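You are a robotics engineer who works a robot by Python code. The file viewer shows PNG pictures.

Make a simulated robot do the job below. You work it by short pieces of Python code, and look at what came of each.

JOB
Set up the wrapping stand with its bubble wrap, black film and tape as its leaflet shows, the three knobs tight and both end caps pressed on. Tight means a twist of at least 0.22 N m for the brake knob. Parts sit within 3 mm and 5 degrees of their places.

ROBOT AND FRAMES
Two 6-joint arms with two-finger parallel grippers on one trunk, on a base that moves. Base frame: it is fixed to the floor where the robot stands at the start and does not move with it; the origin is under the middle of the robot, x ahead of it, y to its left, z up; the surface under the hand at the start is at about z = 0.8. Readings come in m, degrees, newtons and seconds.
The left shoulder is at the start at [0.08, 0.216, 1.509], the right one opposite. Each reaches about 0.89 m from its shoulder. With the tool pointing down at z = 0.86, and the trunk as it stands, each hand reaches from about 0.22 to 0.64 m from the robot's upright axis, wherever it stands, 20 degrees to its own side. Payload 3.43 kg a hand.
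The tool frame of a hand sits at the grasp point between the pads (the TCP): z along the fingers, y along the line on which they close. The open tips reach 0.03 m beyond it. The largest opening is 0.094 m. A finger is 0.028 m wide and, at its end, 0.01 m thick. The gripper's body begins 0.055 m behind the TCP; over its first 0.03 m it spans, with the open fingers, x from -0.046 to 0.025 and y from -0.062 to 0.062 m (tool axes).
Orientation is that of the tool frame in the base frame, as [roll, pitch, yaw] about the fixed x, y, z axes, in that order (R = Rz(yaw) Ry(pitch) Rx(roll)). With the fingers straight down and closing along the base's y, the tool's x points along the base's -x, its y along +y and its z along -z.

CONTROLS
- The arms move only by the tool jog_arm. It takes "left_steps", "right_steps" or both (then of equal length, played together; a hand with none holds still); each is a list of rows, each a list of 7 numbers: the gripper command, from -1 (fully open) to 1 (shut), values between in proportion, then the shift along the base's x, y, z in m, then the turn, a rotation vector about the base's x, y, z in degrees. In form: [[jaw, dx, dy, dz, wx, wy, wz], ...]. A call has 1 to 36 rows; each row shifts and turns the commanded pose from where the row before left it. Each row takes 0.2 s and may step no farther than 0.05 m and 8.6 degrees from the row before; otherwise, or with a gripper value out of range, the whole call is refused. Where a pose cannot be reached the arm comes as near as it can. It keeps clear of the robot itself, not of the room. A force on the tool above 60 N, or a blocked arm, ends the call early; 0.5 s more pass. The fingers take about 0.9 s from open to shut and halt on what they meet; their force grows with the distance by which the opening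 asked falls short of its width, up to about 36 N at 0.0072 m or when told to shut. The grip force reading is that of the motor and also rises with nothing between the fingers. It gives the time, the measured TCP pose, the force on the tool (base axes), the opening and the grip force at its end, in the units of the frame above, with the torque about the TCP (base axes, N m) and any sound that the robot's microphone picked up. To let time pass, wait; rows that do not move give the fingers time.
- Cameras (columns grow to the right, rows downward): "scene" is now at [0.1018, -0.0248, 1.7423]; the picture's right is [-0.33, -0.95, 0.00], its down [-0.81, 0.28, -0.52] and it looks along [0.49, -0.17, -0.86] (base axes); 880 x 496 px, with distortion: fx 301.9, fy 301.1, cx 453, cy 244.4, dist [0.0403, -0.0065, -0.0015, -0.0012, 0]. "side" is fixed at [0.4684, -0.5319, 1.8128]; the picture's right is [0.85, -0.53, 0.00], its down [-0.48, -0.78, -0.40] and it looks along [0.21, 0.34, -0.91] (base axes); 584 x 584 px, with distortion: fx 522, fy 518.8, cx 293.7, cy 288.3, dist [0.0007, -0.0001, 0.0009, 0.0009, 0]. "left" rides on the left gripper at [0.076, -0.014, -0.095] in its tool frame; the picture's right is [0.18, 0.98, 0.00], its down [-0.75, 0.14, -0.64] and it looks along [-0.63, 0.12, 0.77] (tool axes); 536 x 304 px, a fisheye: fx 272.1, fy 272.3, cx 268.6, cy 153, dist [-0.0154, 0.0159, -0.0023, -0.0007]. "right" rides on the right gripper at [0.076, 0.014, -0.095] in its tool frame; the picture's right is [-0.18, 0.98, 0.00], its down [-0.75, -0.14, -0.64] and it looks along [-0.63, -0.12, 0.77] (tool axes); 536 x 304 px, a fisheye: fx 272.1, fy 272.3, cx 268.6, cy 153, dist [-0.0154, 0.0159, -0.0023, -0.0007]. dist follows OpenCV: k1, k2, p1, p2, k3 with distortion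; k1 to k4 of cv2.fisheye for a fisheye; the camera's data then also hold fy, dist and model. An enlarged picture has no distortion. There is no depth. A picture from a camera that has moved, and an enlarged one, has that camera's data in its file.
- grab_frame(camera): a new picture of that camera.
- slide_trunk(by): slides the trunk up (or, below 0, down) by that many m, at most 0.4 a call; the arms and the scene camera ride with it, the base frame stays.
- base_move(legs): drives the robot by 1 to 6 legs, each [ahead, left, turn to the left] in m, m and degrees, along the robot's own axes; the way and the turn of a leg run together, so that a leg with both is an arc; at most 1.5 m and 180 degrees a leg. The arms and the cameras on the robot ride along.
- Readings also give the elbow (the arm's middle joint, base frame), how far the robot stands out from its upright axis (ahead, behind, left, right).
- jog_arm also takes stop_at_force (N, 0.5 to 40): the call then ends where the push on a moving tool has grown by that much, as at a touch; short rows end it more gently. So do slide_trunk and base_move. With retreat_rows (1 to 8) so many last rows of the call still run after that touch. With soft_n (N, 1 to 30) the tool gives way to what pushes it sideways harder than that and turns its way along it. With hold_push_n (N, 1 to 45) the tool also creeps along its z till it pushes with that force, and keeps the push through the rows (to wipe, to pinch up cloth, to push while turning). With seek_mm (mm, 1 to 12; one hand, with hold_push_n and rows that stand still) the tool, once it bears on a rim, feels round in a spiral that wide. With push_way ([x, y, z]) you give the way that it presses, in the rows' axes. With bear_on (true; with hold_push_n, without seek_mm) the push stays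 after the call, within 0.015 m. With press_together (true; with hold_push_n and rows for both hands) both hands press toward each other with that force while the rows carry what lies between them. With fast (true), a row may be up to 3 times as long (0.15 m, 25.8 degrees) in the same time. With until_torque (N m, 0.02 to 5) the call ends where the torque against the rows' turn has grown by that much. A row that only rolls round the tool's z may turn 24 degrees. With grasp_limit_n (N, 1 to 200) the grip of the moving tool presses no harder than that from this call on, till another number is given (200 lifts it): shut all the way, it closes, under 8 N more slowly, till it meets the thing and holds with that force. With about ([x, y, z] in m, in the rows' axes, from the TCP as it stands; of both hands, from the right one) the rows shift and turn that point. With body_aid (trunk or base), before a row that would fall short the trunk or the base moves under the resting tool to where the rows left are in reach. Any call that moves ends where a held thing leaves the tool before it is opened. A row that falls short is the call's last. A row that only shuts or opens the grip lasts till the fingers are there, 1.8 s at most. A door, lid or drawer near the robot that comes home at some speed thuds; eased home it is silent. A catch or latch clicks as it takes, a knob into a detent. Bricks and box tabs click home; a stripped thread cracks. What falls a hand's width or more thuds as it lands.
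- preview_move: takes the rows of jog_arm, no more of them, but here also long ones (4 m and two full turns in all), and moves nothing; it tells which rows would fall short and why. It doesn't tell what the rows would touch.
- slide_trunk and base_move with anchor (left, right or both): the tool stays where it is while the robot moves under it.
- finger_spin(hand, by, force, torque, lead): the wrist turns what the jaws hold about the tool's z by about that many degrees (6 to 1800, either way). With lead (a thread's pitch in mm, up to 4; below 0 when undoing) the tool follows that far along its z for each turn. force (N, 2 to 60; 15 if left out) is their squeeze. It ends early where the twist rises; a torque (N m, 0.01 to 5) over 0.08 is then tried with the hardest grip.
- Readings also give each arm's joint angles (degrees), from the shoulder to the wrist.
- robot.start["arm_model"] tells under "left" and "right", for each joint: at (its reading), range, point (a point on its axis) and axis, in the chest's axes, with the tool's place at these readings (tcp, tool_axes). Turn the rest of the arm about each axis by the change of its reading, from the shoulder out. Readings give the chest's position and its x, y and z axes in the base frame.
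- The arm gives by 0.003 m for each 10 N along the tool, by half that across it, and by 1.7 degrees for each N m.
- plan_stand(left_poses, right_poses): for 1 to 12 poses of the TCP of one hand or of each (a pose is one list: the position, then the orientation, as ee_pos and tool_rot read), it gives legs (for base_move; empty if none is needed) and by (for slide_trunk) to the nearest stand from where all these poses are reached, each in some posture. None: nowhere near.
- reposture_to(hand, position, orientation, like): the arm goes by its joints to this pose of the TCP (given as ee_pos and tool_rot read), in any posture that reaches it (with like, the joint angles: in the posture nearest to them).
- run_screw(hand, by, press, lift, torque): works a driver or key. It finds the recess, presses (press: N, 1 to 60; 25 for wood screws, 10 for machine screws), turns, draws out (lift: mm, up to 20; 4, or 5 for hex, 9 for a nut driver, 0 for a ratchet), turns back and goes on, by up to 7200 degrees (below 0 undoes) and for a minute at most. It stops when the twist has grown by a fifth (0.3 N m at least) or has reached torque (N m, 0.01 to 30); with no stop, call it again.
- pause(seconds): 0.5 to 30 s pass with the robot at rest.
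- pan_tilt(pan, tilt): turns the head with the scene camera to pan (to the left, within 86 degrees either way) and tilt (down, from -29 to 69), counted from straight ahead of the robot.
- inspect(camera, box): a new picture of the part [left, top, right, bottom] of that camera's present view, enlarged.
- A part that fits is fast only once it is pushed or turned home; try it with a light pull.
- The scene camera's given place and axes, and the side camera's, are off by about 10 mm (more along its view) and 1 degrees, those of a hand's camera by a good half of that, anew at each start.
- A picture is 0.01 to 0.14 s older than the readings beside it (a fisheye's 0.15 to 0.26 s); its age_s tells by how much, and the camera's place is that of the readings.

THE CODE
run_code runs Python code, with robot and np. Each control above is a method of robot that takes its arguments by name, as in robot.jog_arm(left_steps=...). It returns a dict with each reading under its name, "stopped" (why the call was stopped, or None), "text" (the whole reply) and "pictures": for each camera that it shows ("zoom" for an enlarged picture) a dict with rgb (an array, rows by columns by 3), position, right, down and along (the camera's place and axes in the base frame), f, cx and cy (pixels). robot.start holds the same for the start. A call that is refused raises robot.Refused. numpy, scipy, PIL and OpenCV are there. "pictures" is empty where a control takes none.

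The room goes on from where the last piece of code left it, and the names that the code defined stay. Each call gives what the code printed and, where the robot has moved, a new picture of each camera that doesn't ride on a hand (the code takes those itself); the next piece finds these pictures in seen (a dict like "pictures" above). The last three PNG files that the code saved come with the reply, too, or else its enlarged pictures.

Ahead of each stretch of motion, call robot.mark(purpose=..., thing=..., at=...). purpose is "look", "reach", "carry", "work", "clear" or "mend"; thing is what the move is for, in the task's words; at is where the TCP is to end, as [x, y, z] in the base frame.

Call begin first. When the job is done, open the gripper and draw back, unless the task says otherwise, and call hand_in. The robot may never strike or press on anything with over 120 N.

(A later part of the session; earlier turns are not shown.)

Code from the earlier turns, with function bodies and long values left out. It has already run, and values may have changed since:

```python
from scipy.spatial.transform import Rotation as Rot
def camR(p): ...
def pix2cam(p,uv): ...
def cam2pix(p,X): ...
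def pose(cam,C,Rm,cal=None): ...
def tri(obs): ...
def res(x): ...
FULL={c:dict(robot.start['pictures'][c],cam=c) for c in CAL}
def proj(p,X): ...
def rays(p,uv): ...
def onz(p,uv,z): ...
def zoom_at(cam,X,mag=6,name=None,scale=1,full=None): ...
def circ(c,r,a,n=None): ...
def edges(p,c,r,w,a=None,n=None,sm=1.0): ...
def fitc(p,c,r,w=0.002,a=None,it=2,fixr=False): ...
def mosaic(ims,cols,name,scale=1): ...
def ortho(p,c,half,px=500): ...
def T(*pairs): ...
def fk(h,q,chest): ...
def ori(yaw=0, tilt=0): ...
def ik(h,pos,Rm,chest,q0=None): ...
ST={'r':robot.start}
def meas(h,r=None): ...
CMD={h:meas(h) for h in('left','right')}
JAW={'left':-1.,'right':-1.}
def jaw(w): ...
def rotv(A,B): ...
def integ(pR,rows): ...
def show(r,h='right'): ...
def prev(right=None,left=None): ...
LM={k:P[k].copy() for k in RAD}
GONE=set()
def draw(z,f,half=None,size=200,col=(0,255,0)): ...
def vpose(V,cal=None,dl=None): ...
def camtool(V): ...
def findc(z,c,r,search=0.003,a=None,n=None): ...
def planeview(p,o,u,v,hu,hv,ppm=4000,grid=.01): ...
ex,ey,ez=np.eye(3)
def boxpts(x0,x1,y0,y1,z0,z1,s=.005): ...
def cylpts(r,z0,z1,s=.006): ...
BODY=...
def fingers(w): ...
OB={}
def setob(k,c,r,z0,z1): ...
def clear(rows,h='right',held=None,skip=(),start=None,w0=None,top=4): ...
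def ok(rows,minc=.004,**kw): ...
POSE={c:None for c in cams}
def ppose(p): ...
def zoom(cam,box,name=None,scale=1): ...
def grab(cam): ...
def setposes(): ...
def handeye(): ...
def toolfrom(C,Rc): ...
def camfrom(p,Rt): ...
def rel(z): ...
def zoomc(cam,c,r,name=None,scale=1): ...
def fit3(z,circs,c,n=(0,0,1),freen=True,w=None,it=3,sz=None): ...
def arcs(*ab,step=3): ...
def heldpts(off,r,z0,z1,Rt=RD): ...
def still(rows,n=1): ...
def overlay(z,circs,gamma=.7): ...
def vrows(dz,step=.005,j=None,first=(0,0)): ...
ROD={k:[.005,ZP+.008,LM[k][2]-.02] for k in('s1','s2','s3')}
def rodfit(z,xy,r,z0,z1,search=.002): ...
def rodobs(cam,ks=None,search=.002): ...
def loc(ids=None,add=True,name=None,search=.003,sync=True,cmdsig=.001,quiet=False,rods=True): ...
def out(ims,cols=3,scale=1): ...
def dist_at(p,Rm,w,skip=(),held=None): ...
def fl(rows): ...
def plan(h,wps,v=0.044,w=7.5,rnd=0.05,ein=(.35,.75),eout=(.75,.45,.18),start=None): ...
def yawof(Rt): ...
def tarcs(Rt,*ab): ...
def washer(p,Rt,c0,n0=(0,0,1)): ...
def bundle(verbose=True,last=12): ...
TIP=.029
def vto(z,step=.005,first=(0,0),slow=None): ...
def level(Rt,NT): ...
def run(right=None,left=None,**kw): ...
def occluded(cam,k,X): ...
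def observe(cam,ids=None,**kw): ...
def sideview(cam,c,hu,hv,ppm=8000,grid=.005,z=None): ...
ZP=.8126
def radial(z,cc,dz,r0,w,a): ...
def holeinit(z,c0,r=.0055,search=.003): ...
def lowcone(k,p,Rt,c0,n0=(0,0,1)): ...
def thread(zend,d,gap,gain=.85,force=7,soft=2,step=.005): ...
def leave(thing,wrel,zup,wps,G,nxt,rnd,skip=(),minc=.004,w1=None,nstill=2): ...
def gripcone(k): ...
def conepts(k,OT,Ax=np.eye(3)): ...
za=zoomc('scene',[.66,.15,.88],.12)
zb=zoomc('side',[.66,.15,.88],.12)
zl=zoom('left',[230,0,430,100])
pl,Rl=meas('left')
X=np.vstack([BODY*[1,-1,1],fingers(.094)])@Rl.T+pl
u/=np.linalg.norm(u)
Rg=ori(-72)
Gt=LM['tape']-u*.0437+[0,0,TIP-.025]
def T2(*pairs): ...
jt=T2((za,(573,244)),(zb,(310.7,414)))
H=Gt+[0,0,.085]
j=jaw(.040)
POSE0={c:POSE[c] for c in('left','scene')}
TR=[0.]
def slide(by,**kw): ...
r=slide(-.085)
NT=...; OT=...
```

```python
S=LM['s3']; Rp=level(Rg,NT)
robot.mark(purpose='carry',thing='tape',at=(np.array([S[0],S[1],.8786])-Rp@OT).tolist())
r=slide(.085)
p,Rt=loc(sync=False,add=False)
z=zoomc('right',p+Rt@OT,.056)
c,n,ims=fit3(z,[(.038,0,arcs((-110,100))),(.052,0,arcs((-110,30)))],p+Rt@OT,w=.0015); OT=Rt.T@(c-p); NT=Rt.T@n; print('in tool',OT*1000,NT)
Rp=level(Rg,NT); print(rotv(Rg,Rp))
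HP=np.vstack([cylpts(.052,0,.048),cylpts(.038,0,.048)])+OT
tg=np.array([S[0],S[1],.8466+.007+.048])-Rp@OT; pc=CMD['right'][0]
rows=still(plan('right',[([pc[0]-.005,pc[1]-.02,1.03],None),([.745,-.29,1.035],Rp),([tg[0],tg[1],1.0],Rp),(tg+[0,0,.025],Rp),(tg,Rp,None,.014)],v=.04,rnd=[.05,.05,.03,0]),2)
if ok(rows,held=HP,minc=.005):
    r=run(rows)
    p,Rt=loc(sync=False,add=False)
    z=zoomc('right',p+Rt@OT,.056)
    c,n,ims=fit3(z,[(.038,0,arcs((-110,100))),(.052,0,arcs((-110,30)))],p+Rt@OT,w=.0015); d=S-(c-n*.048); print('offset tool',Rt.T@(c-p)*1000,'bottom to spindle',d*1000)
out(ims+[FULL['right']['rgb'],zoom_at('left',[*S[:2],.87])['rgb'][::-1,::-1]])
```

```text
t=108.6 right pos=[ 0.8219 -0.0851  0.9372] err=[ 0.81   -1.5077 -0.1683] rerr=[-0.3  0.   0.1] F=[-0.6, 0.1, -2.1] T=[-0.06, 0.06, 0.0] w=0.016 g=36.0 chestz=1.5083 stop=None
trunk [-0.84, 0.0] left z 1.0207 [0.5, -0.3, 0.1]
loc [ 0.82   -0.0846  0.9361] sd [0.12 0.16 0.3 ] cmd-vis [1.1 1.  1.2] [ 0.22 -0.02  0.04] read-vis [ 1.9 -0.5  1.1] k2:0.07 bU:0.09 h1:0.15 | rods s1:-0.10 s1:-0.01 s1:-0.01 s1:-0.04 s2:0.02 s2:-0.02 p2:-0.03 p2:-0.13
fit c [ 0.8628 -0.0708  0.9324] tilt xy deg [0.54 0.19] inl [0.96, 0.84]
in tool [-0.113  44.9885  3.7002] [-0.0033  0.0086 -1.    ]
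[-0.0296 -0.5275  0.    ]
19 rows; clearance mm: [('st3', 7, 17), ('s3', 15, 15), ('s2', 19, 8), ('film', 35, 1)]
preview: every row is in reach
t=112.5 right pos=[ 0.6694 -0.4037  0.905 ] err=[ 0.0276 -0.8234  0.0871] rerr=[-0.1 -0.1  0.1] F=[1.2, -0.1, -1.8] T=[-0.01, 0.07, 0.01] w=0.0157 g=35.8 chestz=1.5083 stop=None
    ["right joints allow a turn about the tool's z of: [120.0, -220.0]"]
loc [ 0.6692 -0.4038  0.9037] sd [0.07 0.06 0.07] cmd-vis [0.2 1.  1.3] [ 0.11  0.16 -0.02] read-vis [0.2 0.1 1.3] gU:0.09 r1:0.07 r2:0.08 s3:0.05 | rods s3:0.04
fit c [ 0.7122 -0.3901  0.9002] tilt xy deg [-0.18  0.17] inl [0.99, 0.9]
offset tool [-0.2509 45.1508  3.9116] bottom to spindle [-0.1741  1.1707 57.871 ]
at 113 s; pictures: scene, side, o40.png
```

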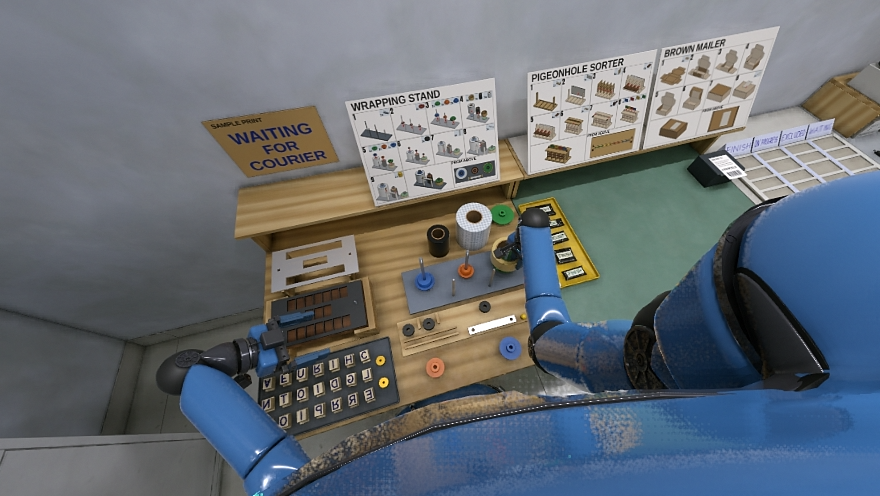

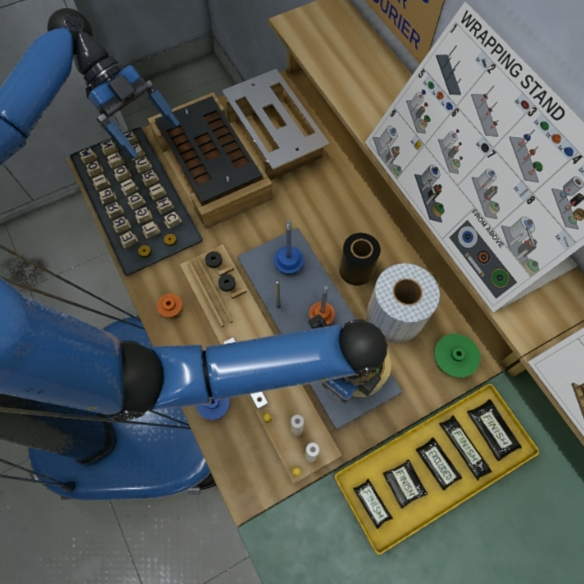

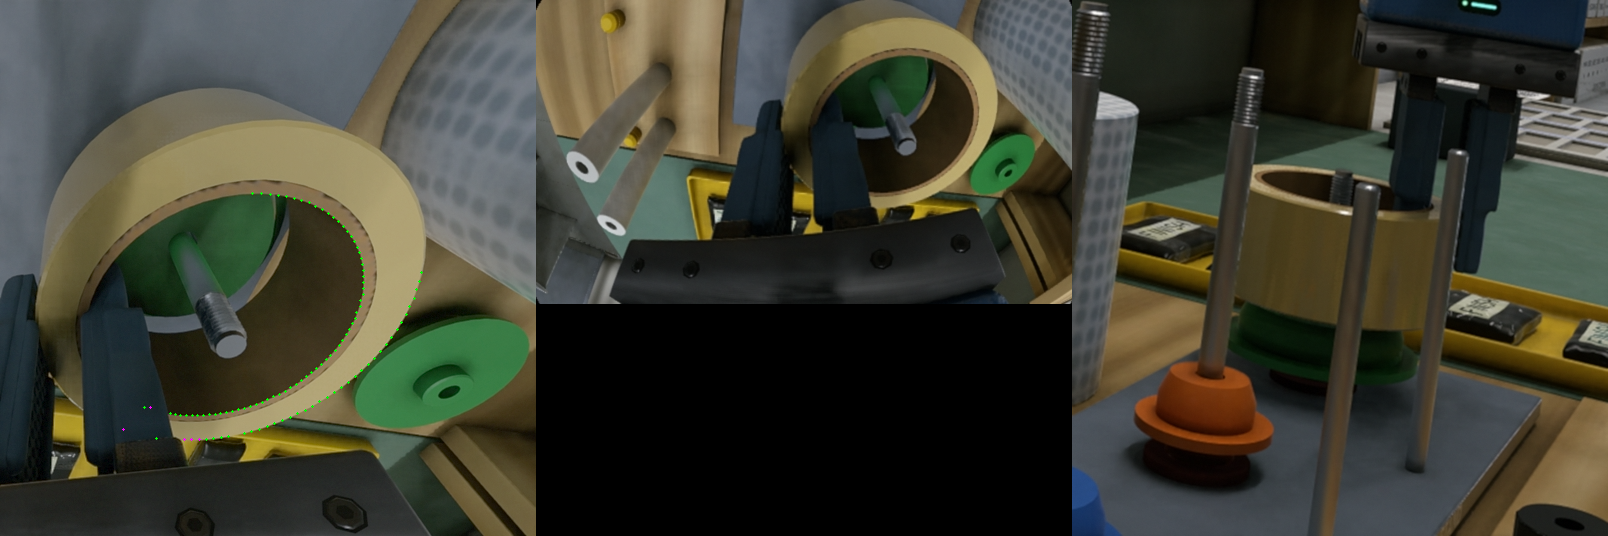

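```python
def seat(dist,d,extra=.003,force=5,soft=2,gain=.8):
    p=ST['vis'][0]; CMD['right']=(p.copy(),CMD['right'][1]); j=JAW['right']
    rows=vrows(-(dist-.005),.005,first=np.array(d[:2])*gain)+vrows(-.003,.003)+vrows(-.002-extra,.0013)
    return run(rows,stop_at_force=force,soft_n=soft)
r=seat(c[2]-.048-.8306,d)
p,Rt=loc(sync=False,add=False,cmdsig=None)
z=zoomc('right',p+Rt@OT,.056)
c,n,ims=fit3(z,[(.038,0,arcs((-110,100))),(.052,0,arcs((-110,30)))],p+Rt@OT,w=.0015); print('offset tool',Rt.T@(c-p)*1000,'top',c, (c-S)[:2]*1000)
out(ims+[zoom_at('left',[*S[:2],.85])['rgb'][::-1,::-1]])
```

```text
t=115.0 right pos=[ 0.6718 -0.4039  0.8824] err=[ 2.7491 -1.0068  3.3733] rerr=[-0.1 -0.1  0.1] F=[0.0, 0.4, 0.8] T=[-0.03, 0.06, -0.01] w=0.0157 g=36.1 chestz=1.5083 stop=stopped in row 9 (right hand): the force on the tool changed by as much as was asked; the commanded pose now lies on the row's line, as far along as the tool got
    ["right joints allow a turn about the tool's z of: [120.0, -220.0]", "stopped in row 9 (right hand): the force on the tool changed by as much as was asked; the commanded pose now lies on the row's line, as far along as the tool got"]
loc [ 0.669  -0.4032  0.882 ] sd [0.07 0.07 0.06] cmd-vis [2.3 0.  0.4] [-0.03  0.21  0.13] read-vis [ 2.8 -0.7  0.4] gU:0.10 r1:0.08 r2:0.04 s3:0.02 | rods s3:0.01
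fit c [ 0.7121 -0.3896  0.8787] tilt xy deg [-0.31  0.13] inl [0.9, 0.93]
offset tool [-0.2771 45.1808  3.95  ] top [ 0.7121 -0.3896  0.8787] [-0.124  -0.4747]
at 115 s; pictures: scene, side, o41.png
```

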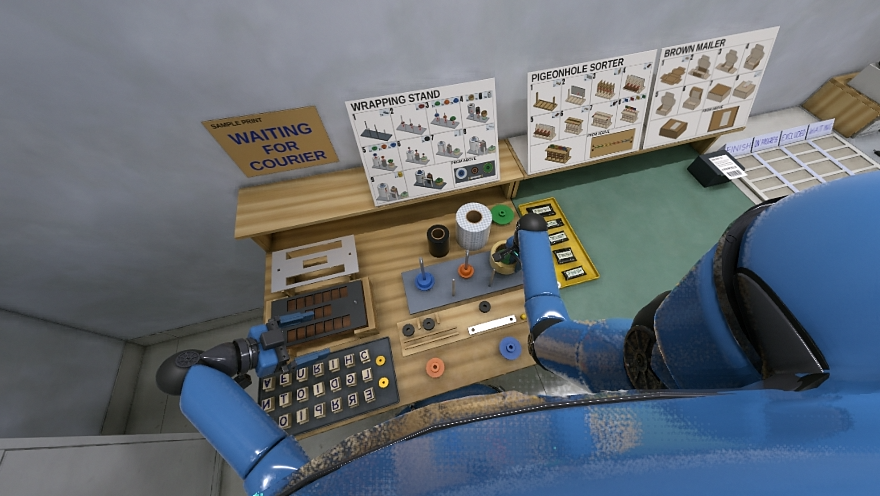

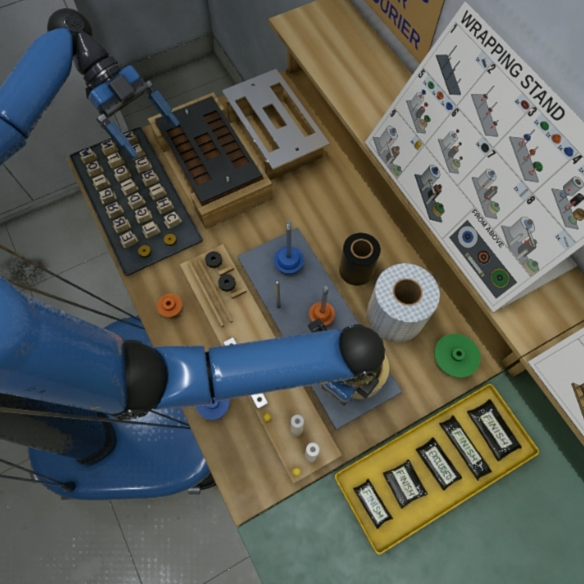

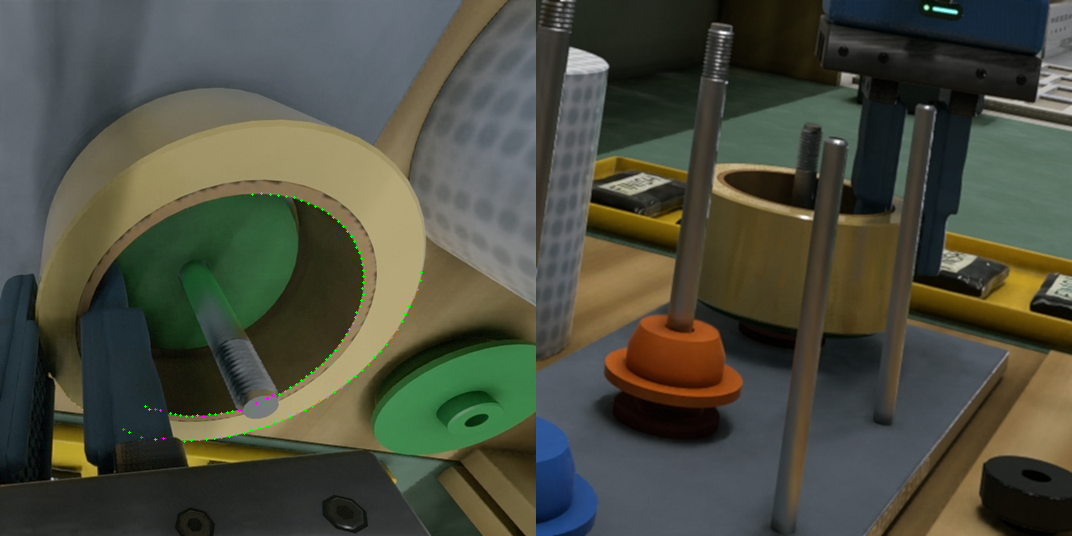

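```python
CMD['right']=(p.copy(),Rt)
Rg=ori(0,12); G=LM['film']+[0,-.0003,-.020]-Rg[:,2]*.008
print(dist_at(G,Rg,.09,skip=('film',)))
j=jaw(.090)
if leave('tape',.028,.99,[([.76,-.30,1.02],ori(-35,6),j),([G[0],G[1],1.0],Rg),(G+[0,0,.03],Rg),(G,Rg,None,.02)],G,'black film',[.04,.05,.04,0],skip=('st3',),nstill=1):
    p,Rt=loc(sync=False,add=False); print('to go',(G-p)*1000)
    setob('st3',LM['s3'],.052,.8306,.8787); ROD['s3'][1]=.88
    out([FULL['right']['rgb'],zoom_at('left',LM['film'])['rgb'][::-1,::-1]])
```

```text
[('bub', np.float64(6.9)), ('s1', np.float64(45.6)), ('s2', np.float64(46.4))]
19 rows; clearance mm: [('bub', 7, 15), ('film', 7, 14), ('s3', 10, 0), ('p2', 34, 0)]
preview: every row is in reach
t=116.0 right pos=[ 0.6717 -0.4038  0.8821] err=[ 2.7162 -0.5731  0.0827] rerr=[0.  0.1 0.1] F=[0.0, 0.6, -0.1] T=[-0.02, 0.01, 0.01] w=0.0281 g=0.1 chestz=1.5083 stop=None
    ["right joints allow a turn about the tool's z of: [120.0, -220.0]"]
t=120.0 right pos=[ 0.8462 -0.198   0.8873] err=[ 1.6145 -0.6034 -1.0599] rerr=[0.1 0.2 0.2] F=[-0.3, 0.9, -1.8] T=[-0.02, -0.01, -0.02] w=0.0903 g=0.1 chestz=1.5083 stop=None
    ["right joints allow a turn about the tool's z of: [160.0, -180.0]"]
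loc [ 0.8461 -0.1976  0.8888] sd [0.66 0.25 0.49] cmd-vis [-1.5  0.2 -0.4] [-0.1  -0.14 -0.16] read-vis [ 0.1 -0.4 -1.5] film:0.16 | rods 
to go [-1.5301  0.1763 -0.3941]
at 120 s; pictures: scene, side, o42.png
```

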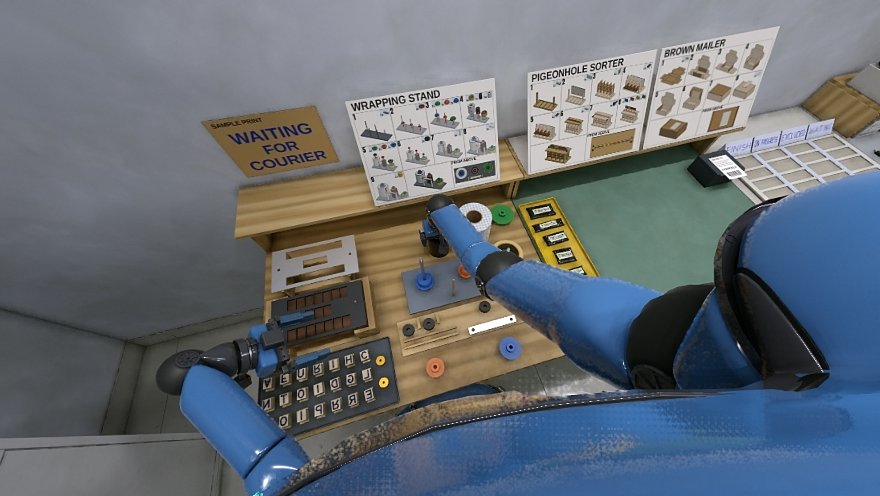

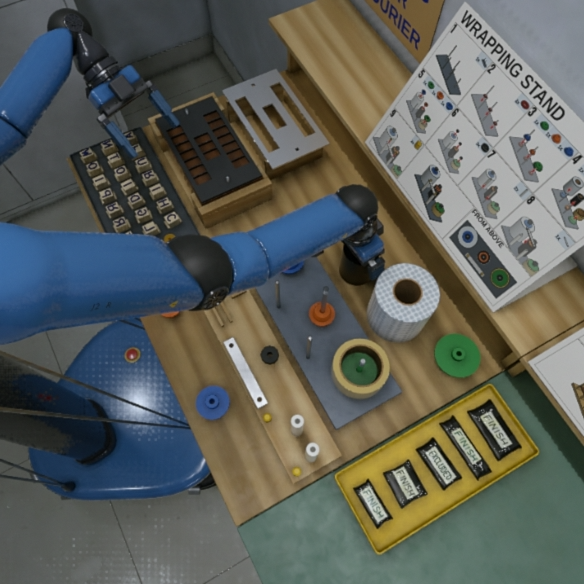

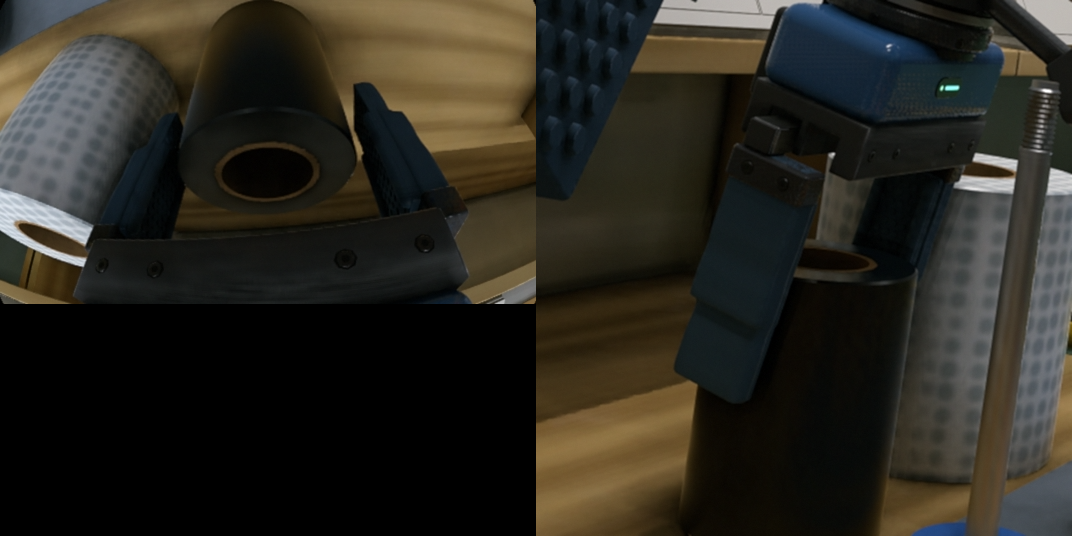

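```python
run([[1,0.,0,0,0,0,0]],grasp_limit_n=200); GONE.add('film'); OB.pop('film')
p,Rt=loc(sync=False,add=False)
def filmfit(c0,n0=(0,0,1)):
    z=zoomc('right',c0,.04); return fit3(z,[(.019,0,None),(.022,0,None),(.0375,0,arcs((-45,45),(135,225)))],c0,n=n0,w=.001)
z=zoomc('right',LM['film'],.04); c0=holeinit(z,LM['film'],.019)
c,n,ims=filmfit(c0); OT=Rt.T@(c-p); NT=Rt.T@n; print('in tool',OT*1000,NT)
CMD['right']=((p+CMD['right'][0])/2,Rt)
S=LM['s2']; Rp=level(Rg,NT); print(rotv(Rg,Rp))
Ax=Rp.T@np.column_stack([ex,-ey,-ez]); HP=np.vstack([cylpts(.0375,0,.1),cylpts(.019,0,.1)])@Ax.T+OT
tg=S+[0,0,.108]-Rp@OT; pc=CMD['right'][0]
rows=still(plan('right',[([pc[0]-.01,pc[1],tg[2]+.012],None),(tg+[0,0,.012],Rp),(tg,Rp,None,.012)],v=.04,rnd=[.05,.012],ein=(.2,.5,.8)),2)
if np.abs(rotv(Rg,Rp)).max()<3 and ok(rows,held=HP,minc=.005):
    robot.mark(purpose='carry',thing='black film',at=(np.array([S[0],S[1],.9306])-Rp@OT).tolist())
    r=run(rows)
    p,Rt=loc(sync=False,add=False)
    c,n,ims=filmfit(p+Rt@OT,Rt@NT); d=S-(c-n*.1); print('offset tool',Rt.T@(c-p)*1000,'bottom to spindle',d*1000)
out(ims+[FULL['right']['rgb'],zoom_at('left',S+[0,0,.04],4)['rgb'][::-1,::-1]])
```

```text
t=121.2 right pos=[ 0.847  -0.1978  0.8887] err=[ 2.4145 -0.4034  0.3401] rerr=[0.1 0.2 0.2] F=[0.3, -0.6, 1.2] T=[0.08, 0.05, 0.02] w=0.0758 g=36.5 chestz=1.5083 stop=None
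    ["right joints allow a turn about the tool's z of: [160.0, -180.0]"]
loc [ 0.8458 -0.1978  0.8882] sd [0.82 0.67 0.68] cmd-vis [-1.2  0.4  0.1] [-0.1  -0.13 -0.15] read-vis [ 1.2 -0.   0.5]  | rods 
fit c [ 0.8458 -0.1975  0.9008] tilt xy deg [0.68 0.18] inl [0.83, 0.55, 0.56]
in tool [ -2.6422   0.276  -12.3441] [-0.2172  0.0049 -0.9761]
[ 0.2801 -0.5463  0.    ]
14 rows; clearance mm: [('bub', 14, 0), ('s2', 16, 11), ('plate', 20, 1), ('s1', 46, 1)]
preview: every row is in reach
t=124.1 right pos=[ 0.7218 -0.2528  1.0568] err=[ 1.2682 -1.253  -0.558 ] rerr=[-0.2  0.  -0.1] F=[-0.3, -0.5, -2.8] T=[-0.01, -0.02, -0.02] w=0.0758 g=36.2 chestz=1.5083 stop=None
    ["right joints allow a turn about the tool's z of: [170.0, -170.0]"]
loc [ 0.7213 -0.2526  1.057 ] sd [0.14 0.19 0.11] cmd-vis [-0.8  1.   0.3] [ 0.07 -0.11  0.1 ] read-vis [ 0.5 -0.2 -0.2] s1:0.02 s3:0.02 | rods s1:0.01 s1:0.01
fit c [ 0.7212 -0.2523  1.0697] tilt xy deg [-0.17 -0.1 ] inl [1.0, 0.49, 0.21]
offset tool [ -2.6434   0.3394 -12.425 ] bottom to spindle [-1.0754  0.7759 -7.7463]
at 124 s; pictures: scene, side, o43.png
```

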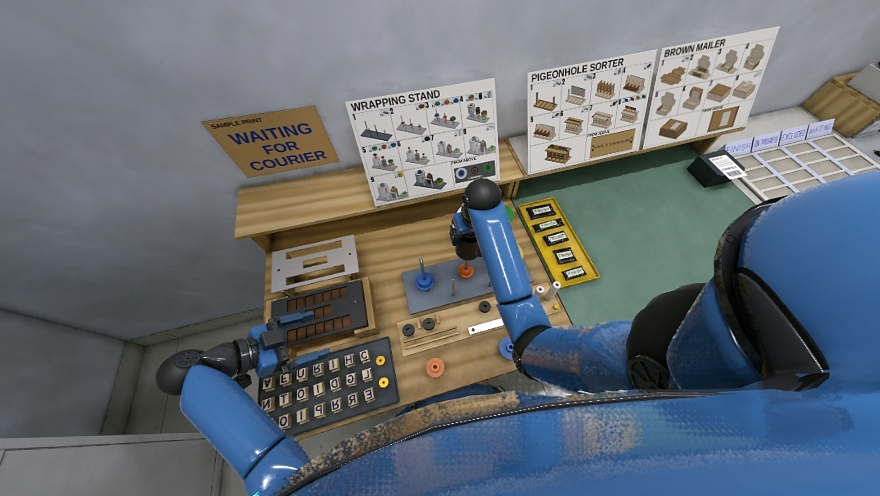

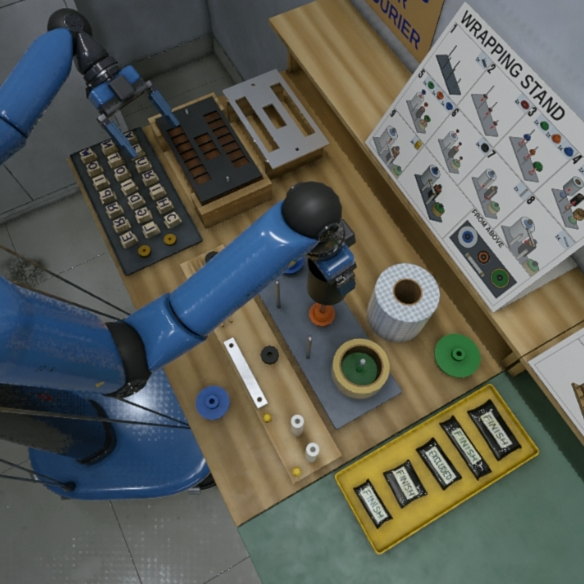

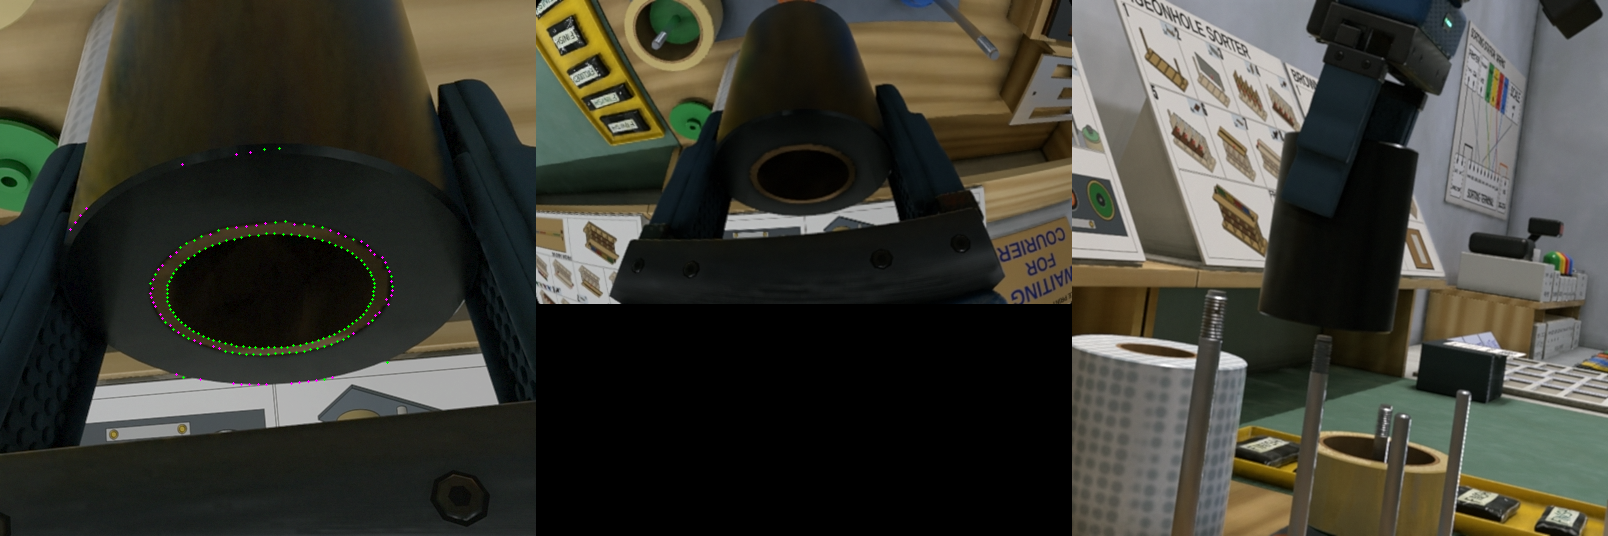

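```python
def lean(cam,xy,r,zs,search=.004):
    grab(cam); o=[]
    for z0,z1 in zs:
        z=zoomc(cam,[xy[0],xy[1],(z0+z1)/2],r+.012); f=rodfit(z,xy,r,z0,z1,search); o.append(f)
        if f: print(cam,z0,'mid',round(f['mid']*1000,2),'dw',round(f['dw']*1000,2),'q',round(f['q'],1))
    return o
lean('left',S,.005,[(.9,.93)]); o=lean('left',S,.0375,[(.975,.99),(1.0,1.015)])
dx=-o[0]['mid']/.95; print('film bottom ahead by',-dx*1000)
d=np.array([(dx+d[0])/2,d[1],0]); print(d*1000)
CMD['right']=(p.copy(),CMD['right'][1])
tg=p+d*.7+[0,0,.8466+.007+.1-c[2]]
rows=still(plan('right',[(tg,None)],v=.03))
if ok(rows,held=HP,skip=('s2',)):
    run(rows)
    p,Rt=loc(sync=False,add=False); cz=(p+Rt@OT)[2]; print('top',(p+Rt@OT-S)*1000,cz)
    o=lean('left',S,.0375,[(.86,.875),(.885,.90)])
    out([FULL['right']['rgb'],zoom_at('left',[*S[:2],.89])['rgb'][::-1,::-1]])
```

```text
left 0.9 mid -0.54 dw -0.36 q 0
left 0.975 mid 0.6 dw 0.24 q 31.5
left 1.0 mid 0.24 dw -0.64 q 107.8
film bottom ahead by 0.6325578424881465
[-0.854   0.7759  0.    ]
8 rows; clearance mm: [('st2', 7, 6), ('plate', 41, 6), ('p1', 45, 6), ('st3', 46, 6)]
preview: every row is in reach
t=125.8 right pos=[ 0.7232 -0.2524  0.9412] err=[ 2.491  -0.3591  0.3038] rerr=[-0.2  0.  -0.1] F=[0.1, 0.6, -3.3] T=[0.03, -0.01, -0.01] w=0.0758 g=35.9 chestz=1.5083 stop=None
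    ["right joints allow a turn about the tool's z of: [170.0, -170.0]"]
loc [ 0.7207 -0.2516  0.9438] sd [0.09 0.08 0.11] cmd-vis [-0.  -0.5 -2.9] [ 0.12 -0.13  0.09] read-vis [ 2.5 -0.8 -2.6] s2:0.04 s3:0.02 | rods s1:0.03 s1:0.03 s1:0.02 s3:0.01 p2:-0.16
top [ 0.2302  0.0015 -5.5524] 0.9564300964583963
left 0.86 mid 0.42 dw -0.12 q 19.0
left 0.885 mid 1.86 dw 0.44 q 40.3
at 126 s; pictures: scene, side, o44.png
```

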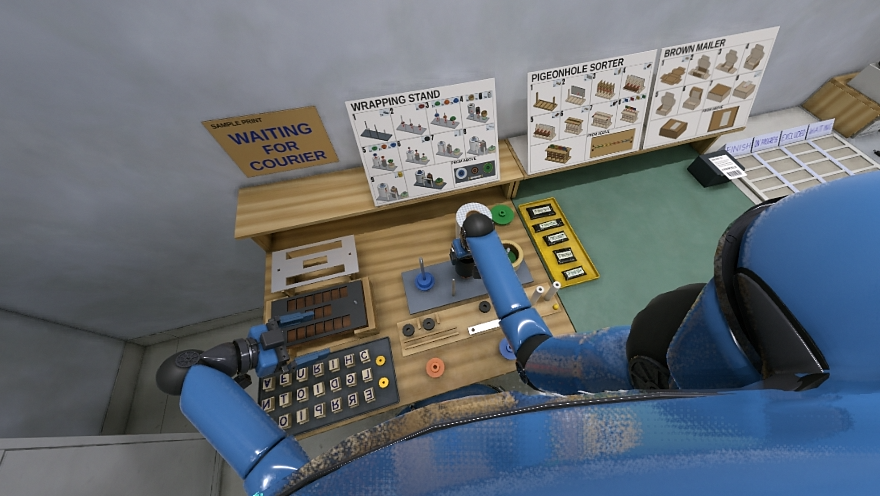

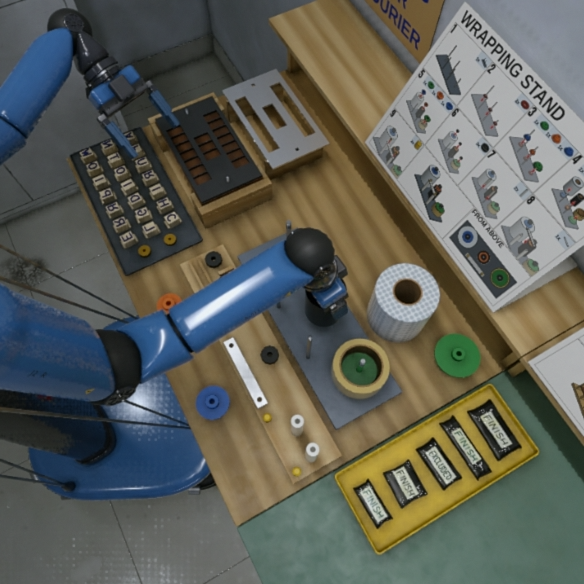

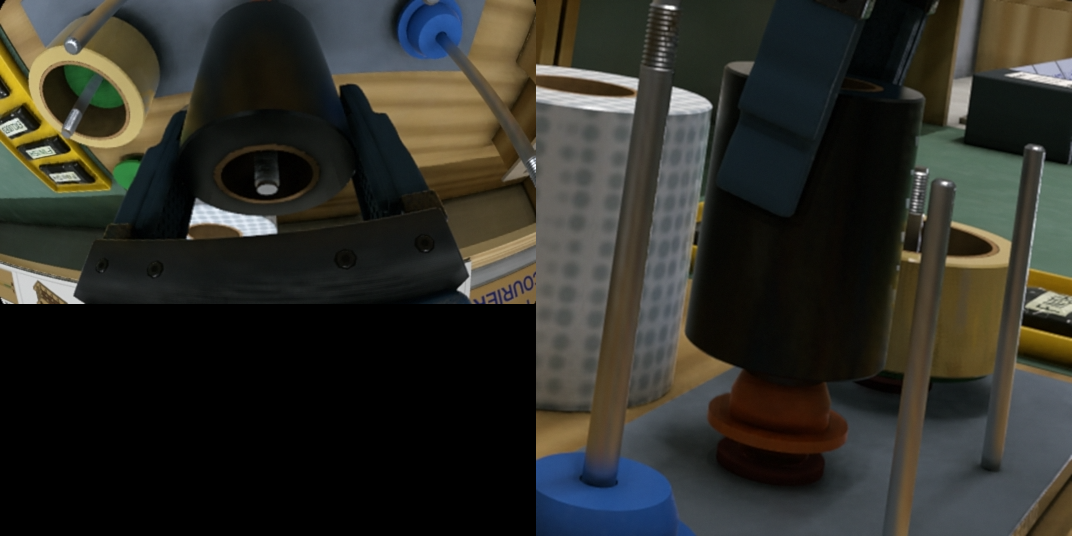

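```python
r=seat(.0235,np.array([-.0003,0]),extra=.005)
p,Rt=loc(sync=False,add=False,cmdsig=None)
c,n,ims=filmfit(p+Rt@OT,Rt@NT); print('offset tool',Rt.T@(c-p)*1000,'top',c,(c-S)[:2]*1000)
out(ims+[zoom_at('left',[*S[:2],.87])['rgb'][::-1,::-1]])
```

```text
t=128.0 right pos=[ 0.7212 -0.2517  0.9187] err=[ 0.707  -0.1283  3.3941] rerr=[-0.2  0.2 -0.1] F=[0.2, -0.7, -2.3] T=[0.0, 0.07, -0.03] w=0.0758 g=35.6 chestz=1.5083 stop=stopped in row 9 (right hand): the force on the tool changed by as much as was asked; the commanded pose now lies on the row's line, as far along as the tool got
    ["right joints allow a turn about the tool's z of: [170.0, -170.0]", "stopped in row 9 (right hand): the force on the tool changed by as much as was asked; the commanded pose now lies on the row's line, as far along as the tool got"]
loc [ 0.721  -0.2516  0.9186] sd [0.13 0.15 0.84] cmd-vis [-0.3  0.6  0.1] [-0.06 -0.04 -0.  ] read-vis [ 0.2 -0.1  0.1]  | rods s1:-0.04 s1:0.04 s2:0.02 s3:-0.02
fit c [ 0.7207 -0.2513  0.9314] tilt xy deg [ 0.27 -0.27] inl [0.81, 0.55, 0.74]
offset tool [ -2.4817   0.4173 -12.5423] top [ 0.7207 -0.2513  0.9314] [0.2966 0.0672]
at 128 s; pictures: scene, side, o45.png
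```

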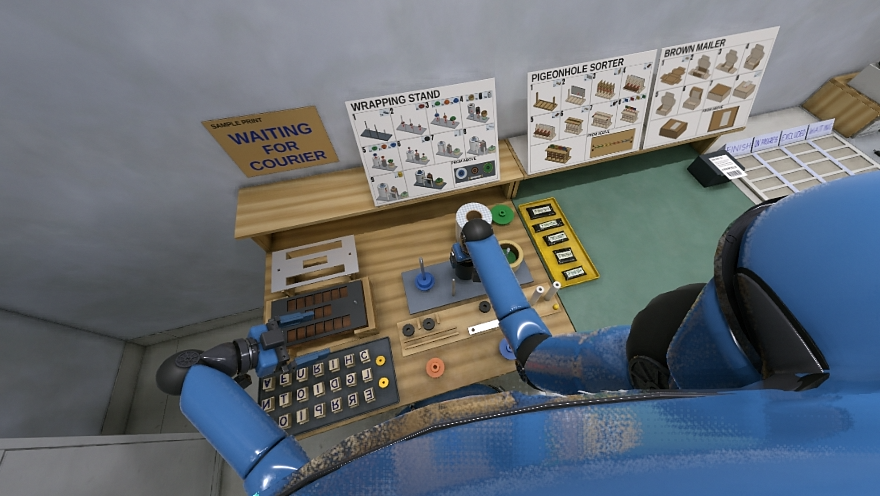

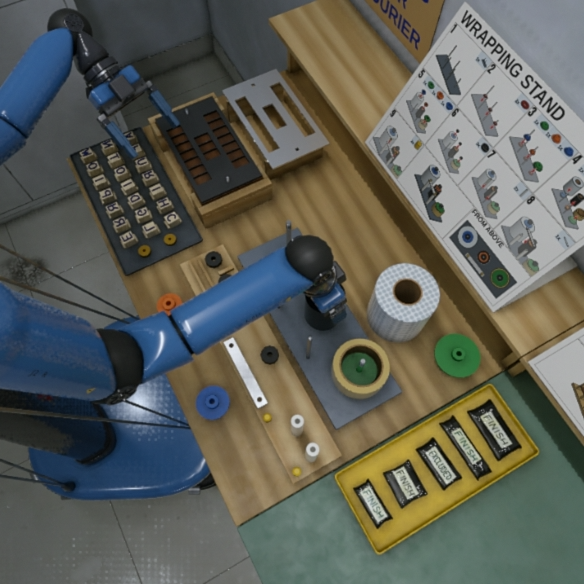

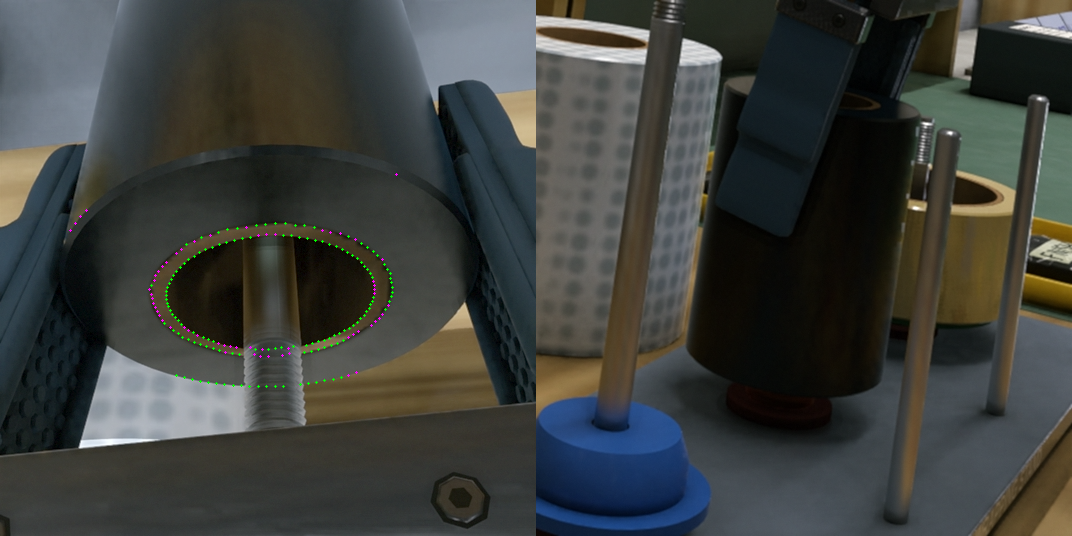

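```python
CMD['right']=(p.copy(),Rt)
Rg=ori(30); G=LM['bub']+Rg[:,1]*.0405+[0,0,TIP-.023]
print(G,dist_at(G,Rg,.062,skip=('bub',)))
j=jaw(.062)
if leave('black film',.090,1.025,[([G[0]-.005,G[1],1.015],Rg,j),(G+[0,0,.03],Rg),(G,Rg,None,.02)],G,'bubble wrap',[.04,.04,0],skip=('st2','bub'),nstill=2):
    p,Rt=loc(sync=False,add=False); print('to go',(G-p)*1000)
    setob('st2',LM['s2'],.0375,.8306,.9306); ROD['s2'][1]=.932
    out([FULL['right']['rgb'],zoom_at('left',LM['bub'])['rgb'][::-1,::-1]])
```

```text
[ 0.8353 -0.2912  0.9315] [('shelf', np.float64(50.5)), ('leaflet', np.float64(53.8)), ('s2', np.float64(66.7))]
14 rows; clearance mm: [('s2', 16, 0), ('st3', 32, 0), ('p1', 41, 0), ('p2', 46, 0)]
preview: every row is in reach
t=128.5 right pos=[ 0.7217 -0.2516  0.9185] err=[ 0.7373  0.0482 -0.0996] rerr=[-0.2 -0.  -0. ] F=[-0.5, 0.7, 0.1] T=[-0.02, -0.06, 0.02] w=0.0896 g=0.1 chestz=1.5083 stop=None
    ["right joints allow a turn about the tool's z of: [170.0, -170.0]"]
t=131.4 right pos=[ 0.8359 -0.2911  0.9325] err=[0.5709 0.1406 0.9943] rerr=[ 0.1 -0.2 -0. ] F=[0.3, 0.5, 0.6] T=[0.04, 0.02, 0.02] w=0.0617 g=0.1 chestz=1.5083 stop=None
    ["right joints allow a turn about the tool's z of: [200.0, -130.0]"]
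loc [ 0.8352 -0.2905  0.9313] sd [0.41 0.41 0.51] cmd-vis [ 0.2 -0.7  0.2] [-0.07  0.12  0.04] read-vis [ 0.7 -0.6  1.2] gU:0.02 | rods 
to go [ 0.1597 -0.7202  0.231 ]
at 131 s; pictures: scene, side, o46.png
```

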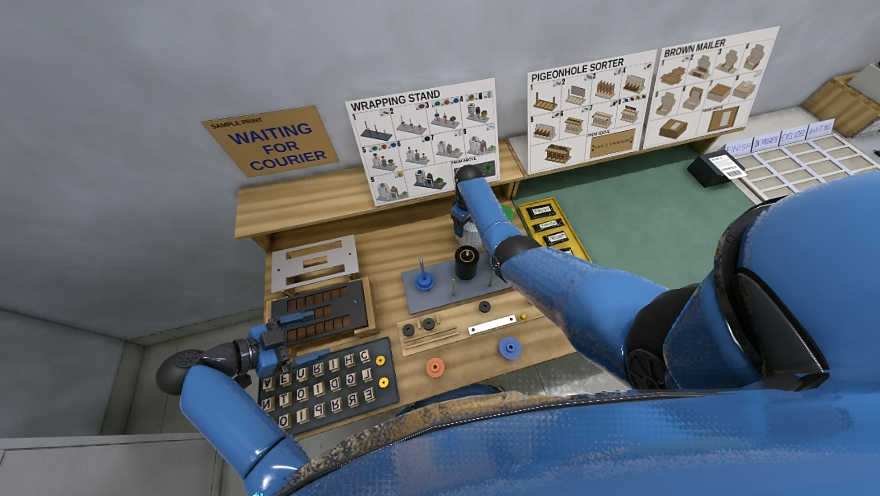

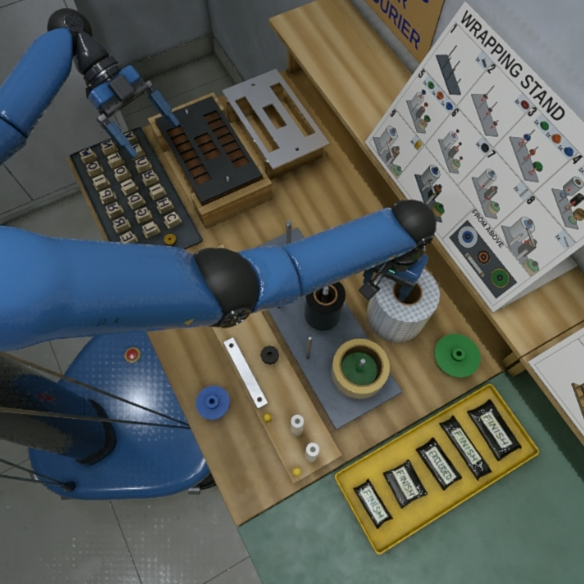

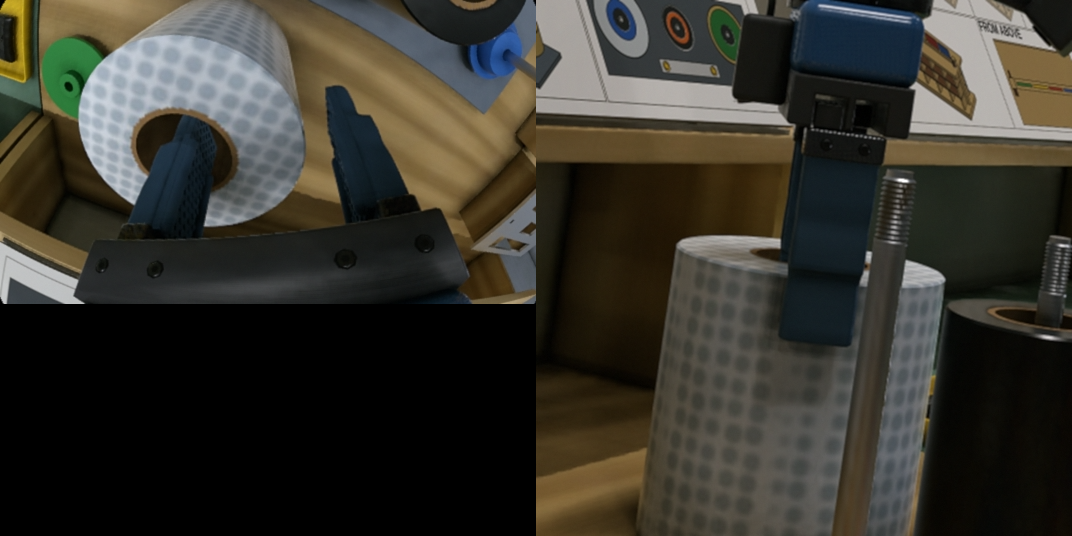

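```python
run([[1,0.,0,0,0,0,0]],grasp_limit_n=200); GONE.add('bub'); OB.pop('bub')
p,Rt=loc(sync=False,add=False)
def bubfit(Rt,c0,n0=(0,0,1),w=.0015):
    z=zoomc('right',c0,.062); return fit3(z,[(.025,0,tarcs(Rt,(140,330))),(.06,0,tarcs(Rt,(100,310)))],c0,n=n0,w=w)
c,n,ims=bubfit(Rt,LM['bub']); OT=Rt.T@(c-p); NT=Rt.T@n; print('in tool',OT*1000,NT)
out(ims)
CMD['right']=((p+CMD['right'][0])/2,Rt)
S=LM['s1']; HP=np.vstack([cylpts(.06,0,.125),cylpts(.025,0,.125),cylpts(.042,.124,.125)])+OT
OBT=OT+[0,0,.125]
def rollpose(bottom,yaw,tilt,az=20):
    ax=np.array([np.sin(np.radians(az)),-np.cos(np.radians(az)),0]); Rm=Rot.from_rotvec(ax*np.radians(tilt)).as_matrix()@ori(yaw)
    return (np.array(bottom)-Rm@OBT,Rm)
pc=CMD['right'][0]; b0=pc+Rt@OBT
wps=[rollpose([b0[0]-.005,b0[1],.93],30,0),rollpose([.84,-.20,1.0],5,3),rollpose([.80,-.10,1.008],-20,9),rollpose([S[0]+.004,S[1],1.008],-25,14)]
rows=still(plan('right',wps,v=.04,w=6,rnd=[.05,.05,.03],ein=(.2,.5,.8)),2)
ok(rows,held=HP,minc=.005)
ch=np.array([.2137,-.0402,1.5083]); q=None
for P_,R_ in integ(CMD['right'],rows)[::2]: q,e=ik('right',P_,R_,ch,q); print(P_,q.round(0),round(e,1))
```

```text
t=132.8 right pos=[ 0.8355 -0.2909  0.9325] err=[0.1709 0.3406 0.9943] rerr=[ 0.1 -0.2 -0. ] F=[-0.6, -0.9, -0.1] T=[0.0, 0.01, -0.01] w=0.0372 g=35.6 chestz=1.5083 stop=None
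    ["right joints allow a turn about the tool's z of: [200.0, -130.0]"]
loc [ 0.835  -0.2906  0.9315] sd [0.4 0.4 0.5] cmd-vis [ 0.3 -0.6  0. ] [-0.09  0.08  0.05] read-vis [ 0.5 -0.3  1. ] gU:0.01 | rods 
fit c [ 0.8549 -0.3246  0.9261] tilt xy deg [ 0.07 -1.24] inl [0.93, 0.97]
in tool [ -0.1961 -39.3929   5.3471] [ 0.0078 -0.0188 -0.9998]
19 rows; clearance mm: [('s1', 11, 13), ('plate', 17, 1), ('shelf', 24, 1), ('leaflet', 29, 2)]
preview: every row is in reach
[ 0.8349 -0.2909  0.9392] [  4.  34.   0.  47.   0. -81. -34.] 0.0
[ 0.833  -0.2908  0.9893] [  4.  32.   0.  60.   0. -92. -34.] 0.0
[ 0.8306 -0.2754  1.0605] [   2.   31.    0.   74.    0. -105.  -31.] 0.0
[ 0.8301 -0.2239  1.0972] [  -3.   32.    0.   79.    1. -110.  -14.] 0.0
[ 0.8259 -0.1646  1.1252] [  -9.   33.    0.   83.    1. -113.    4.] 0.0
[ 0.8142 -0.1226  1.135 ] [ -14.   32.    0.   87.    1. -113.   20.] 0.0
[ 0.7962 -0.084   1.1393] [ -19.   29.    0.   91.    0. -113.   36.] 0.0
[ 0.7426 -0.0816  1.141 ] [ -21.   20.    0.  106.   -0. -114.   45.] 0.0
[ 0.7188 -0.0869  1.1412] [ -22.   16.    0.  112.   -0. -115.   47.] 0.0
[ 0.7188 -0.0869  1.1412] [ -22.   16.    0.  112.   -0. -115.   47.] 0.0
at 133 s; pictures: scene, side, o47.png
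```

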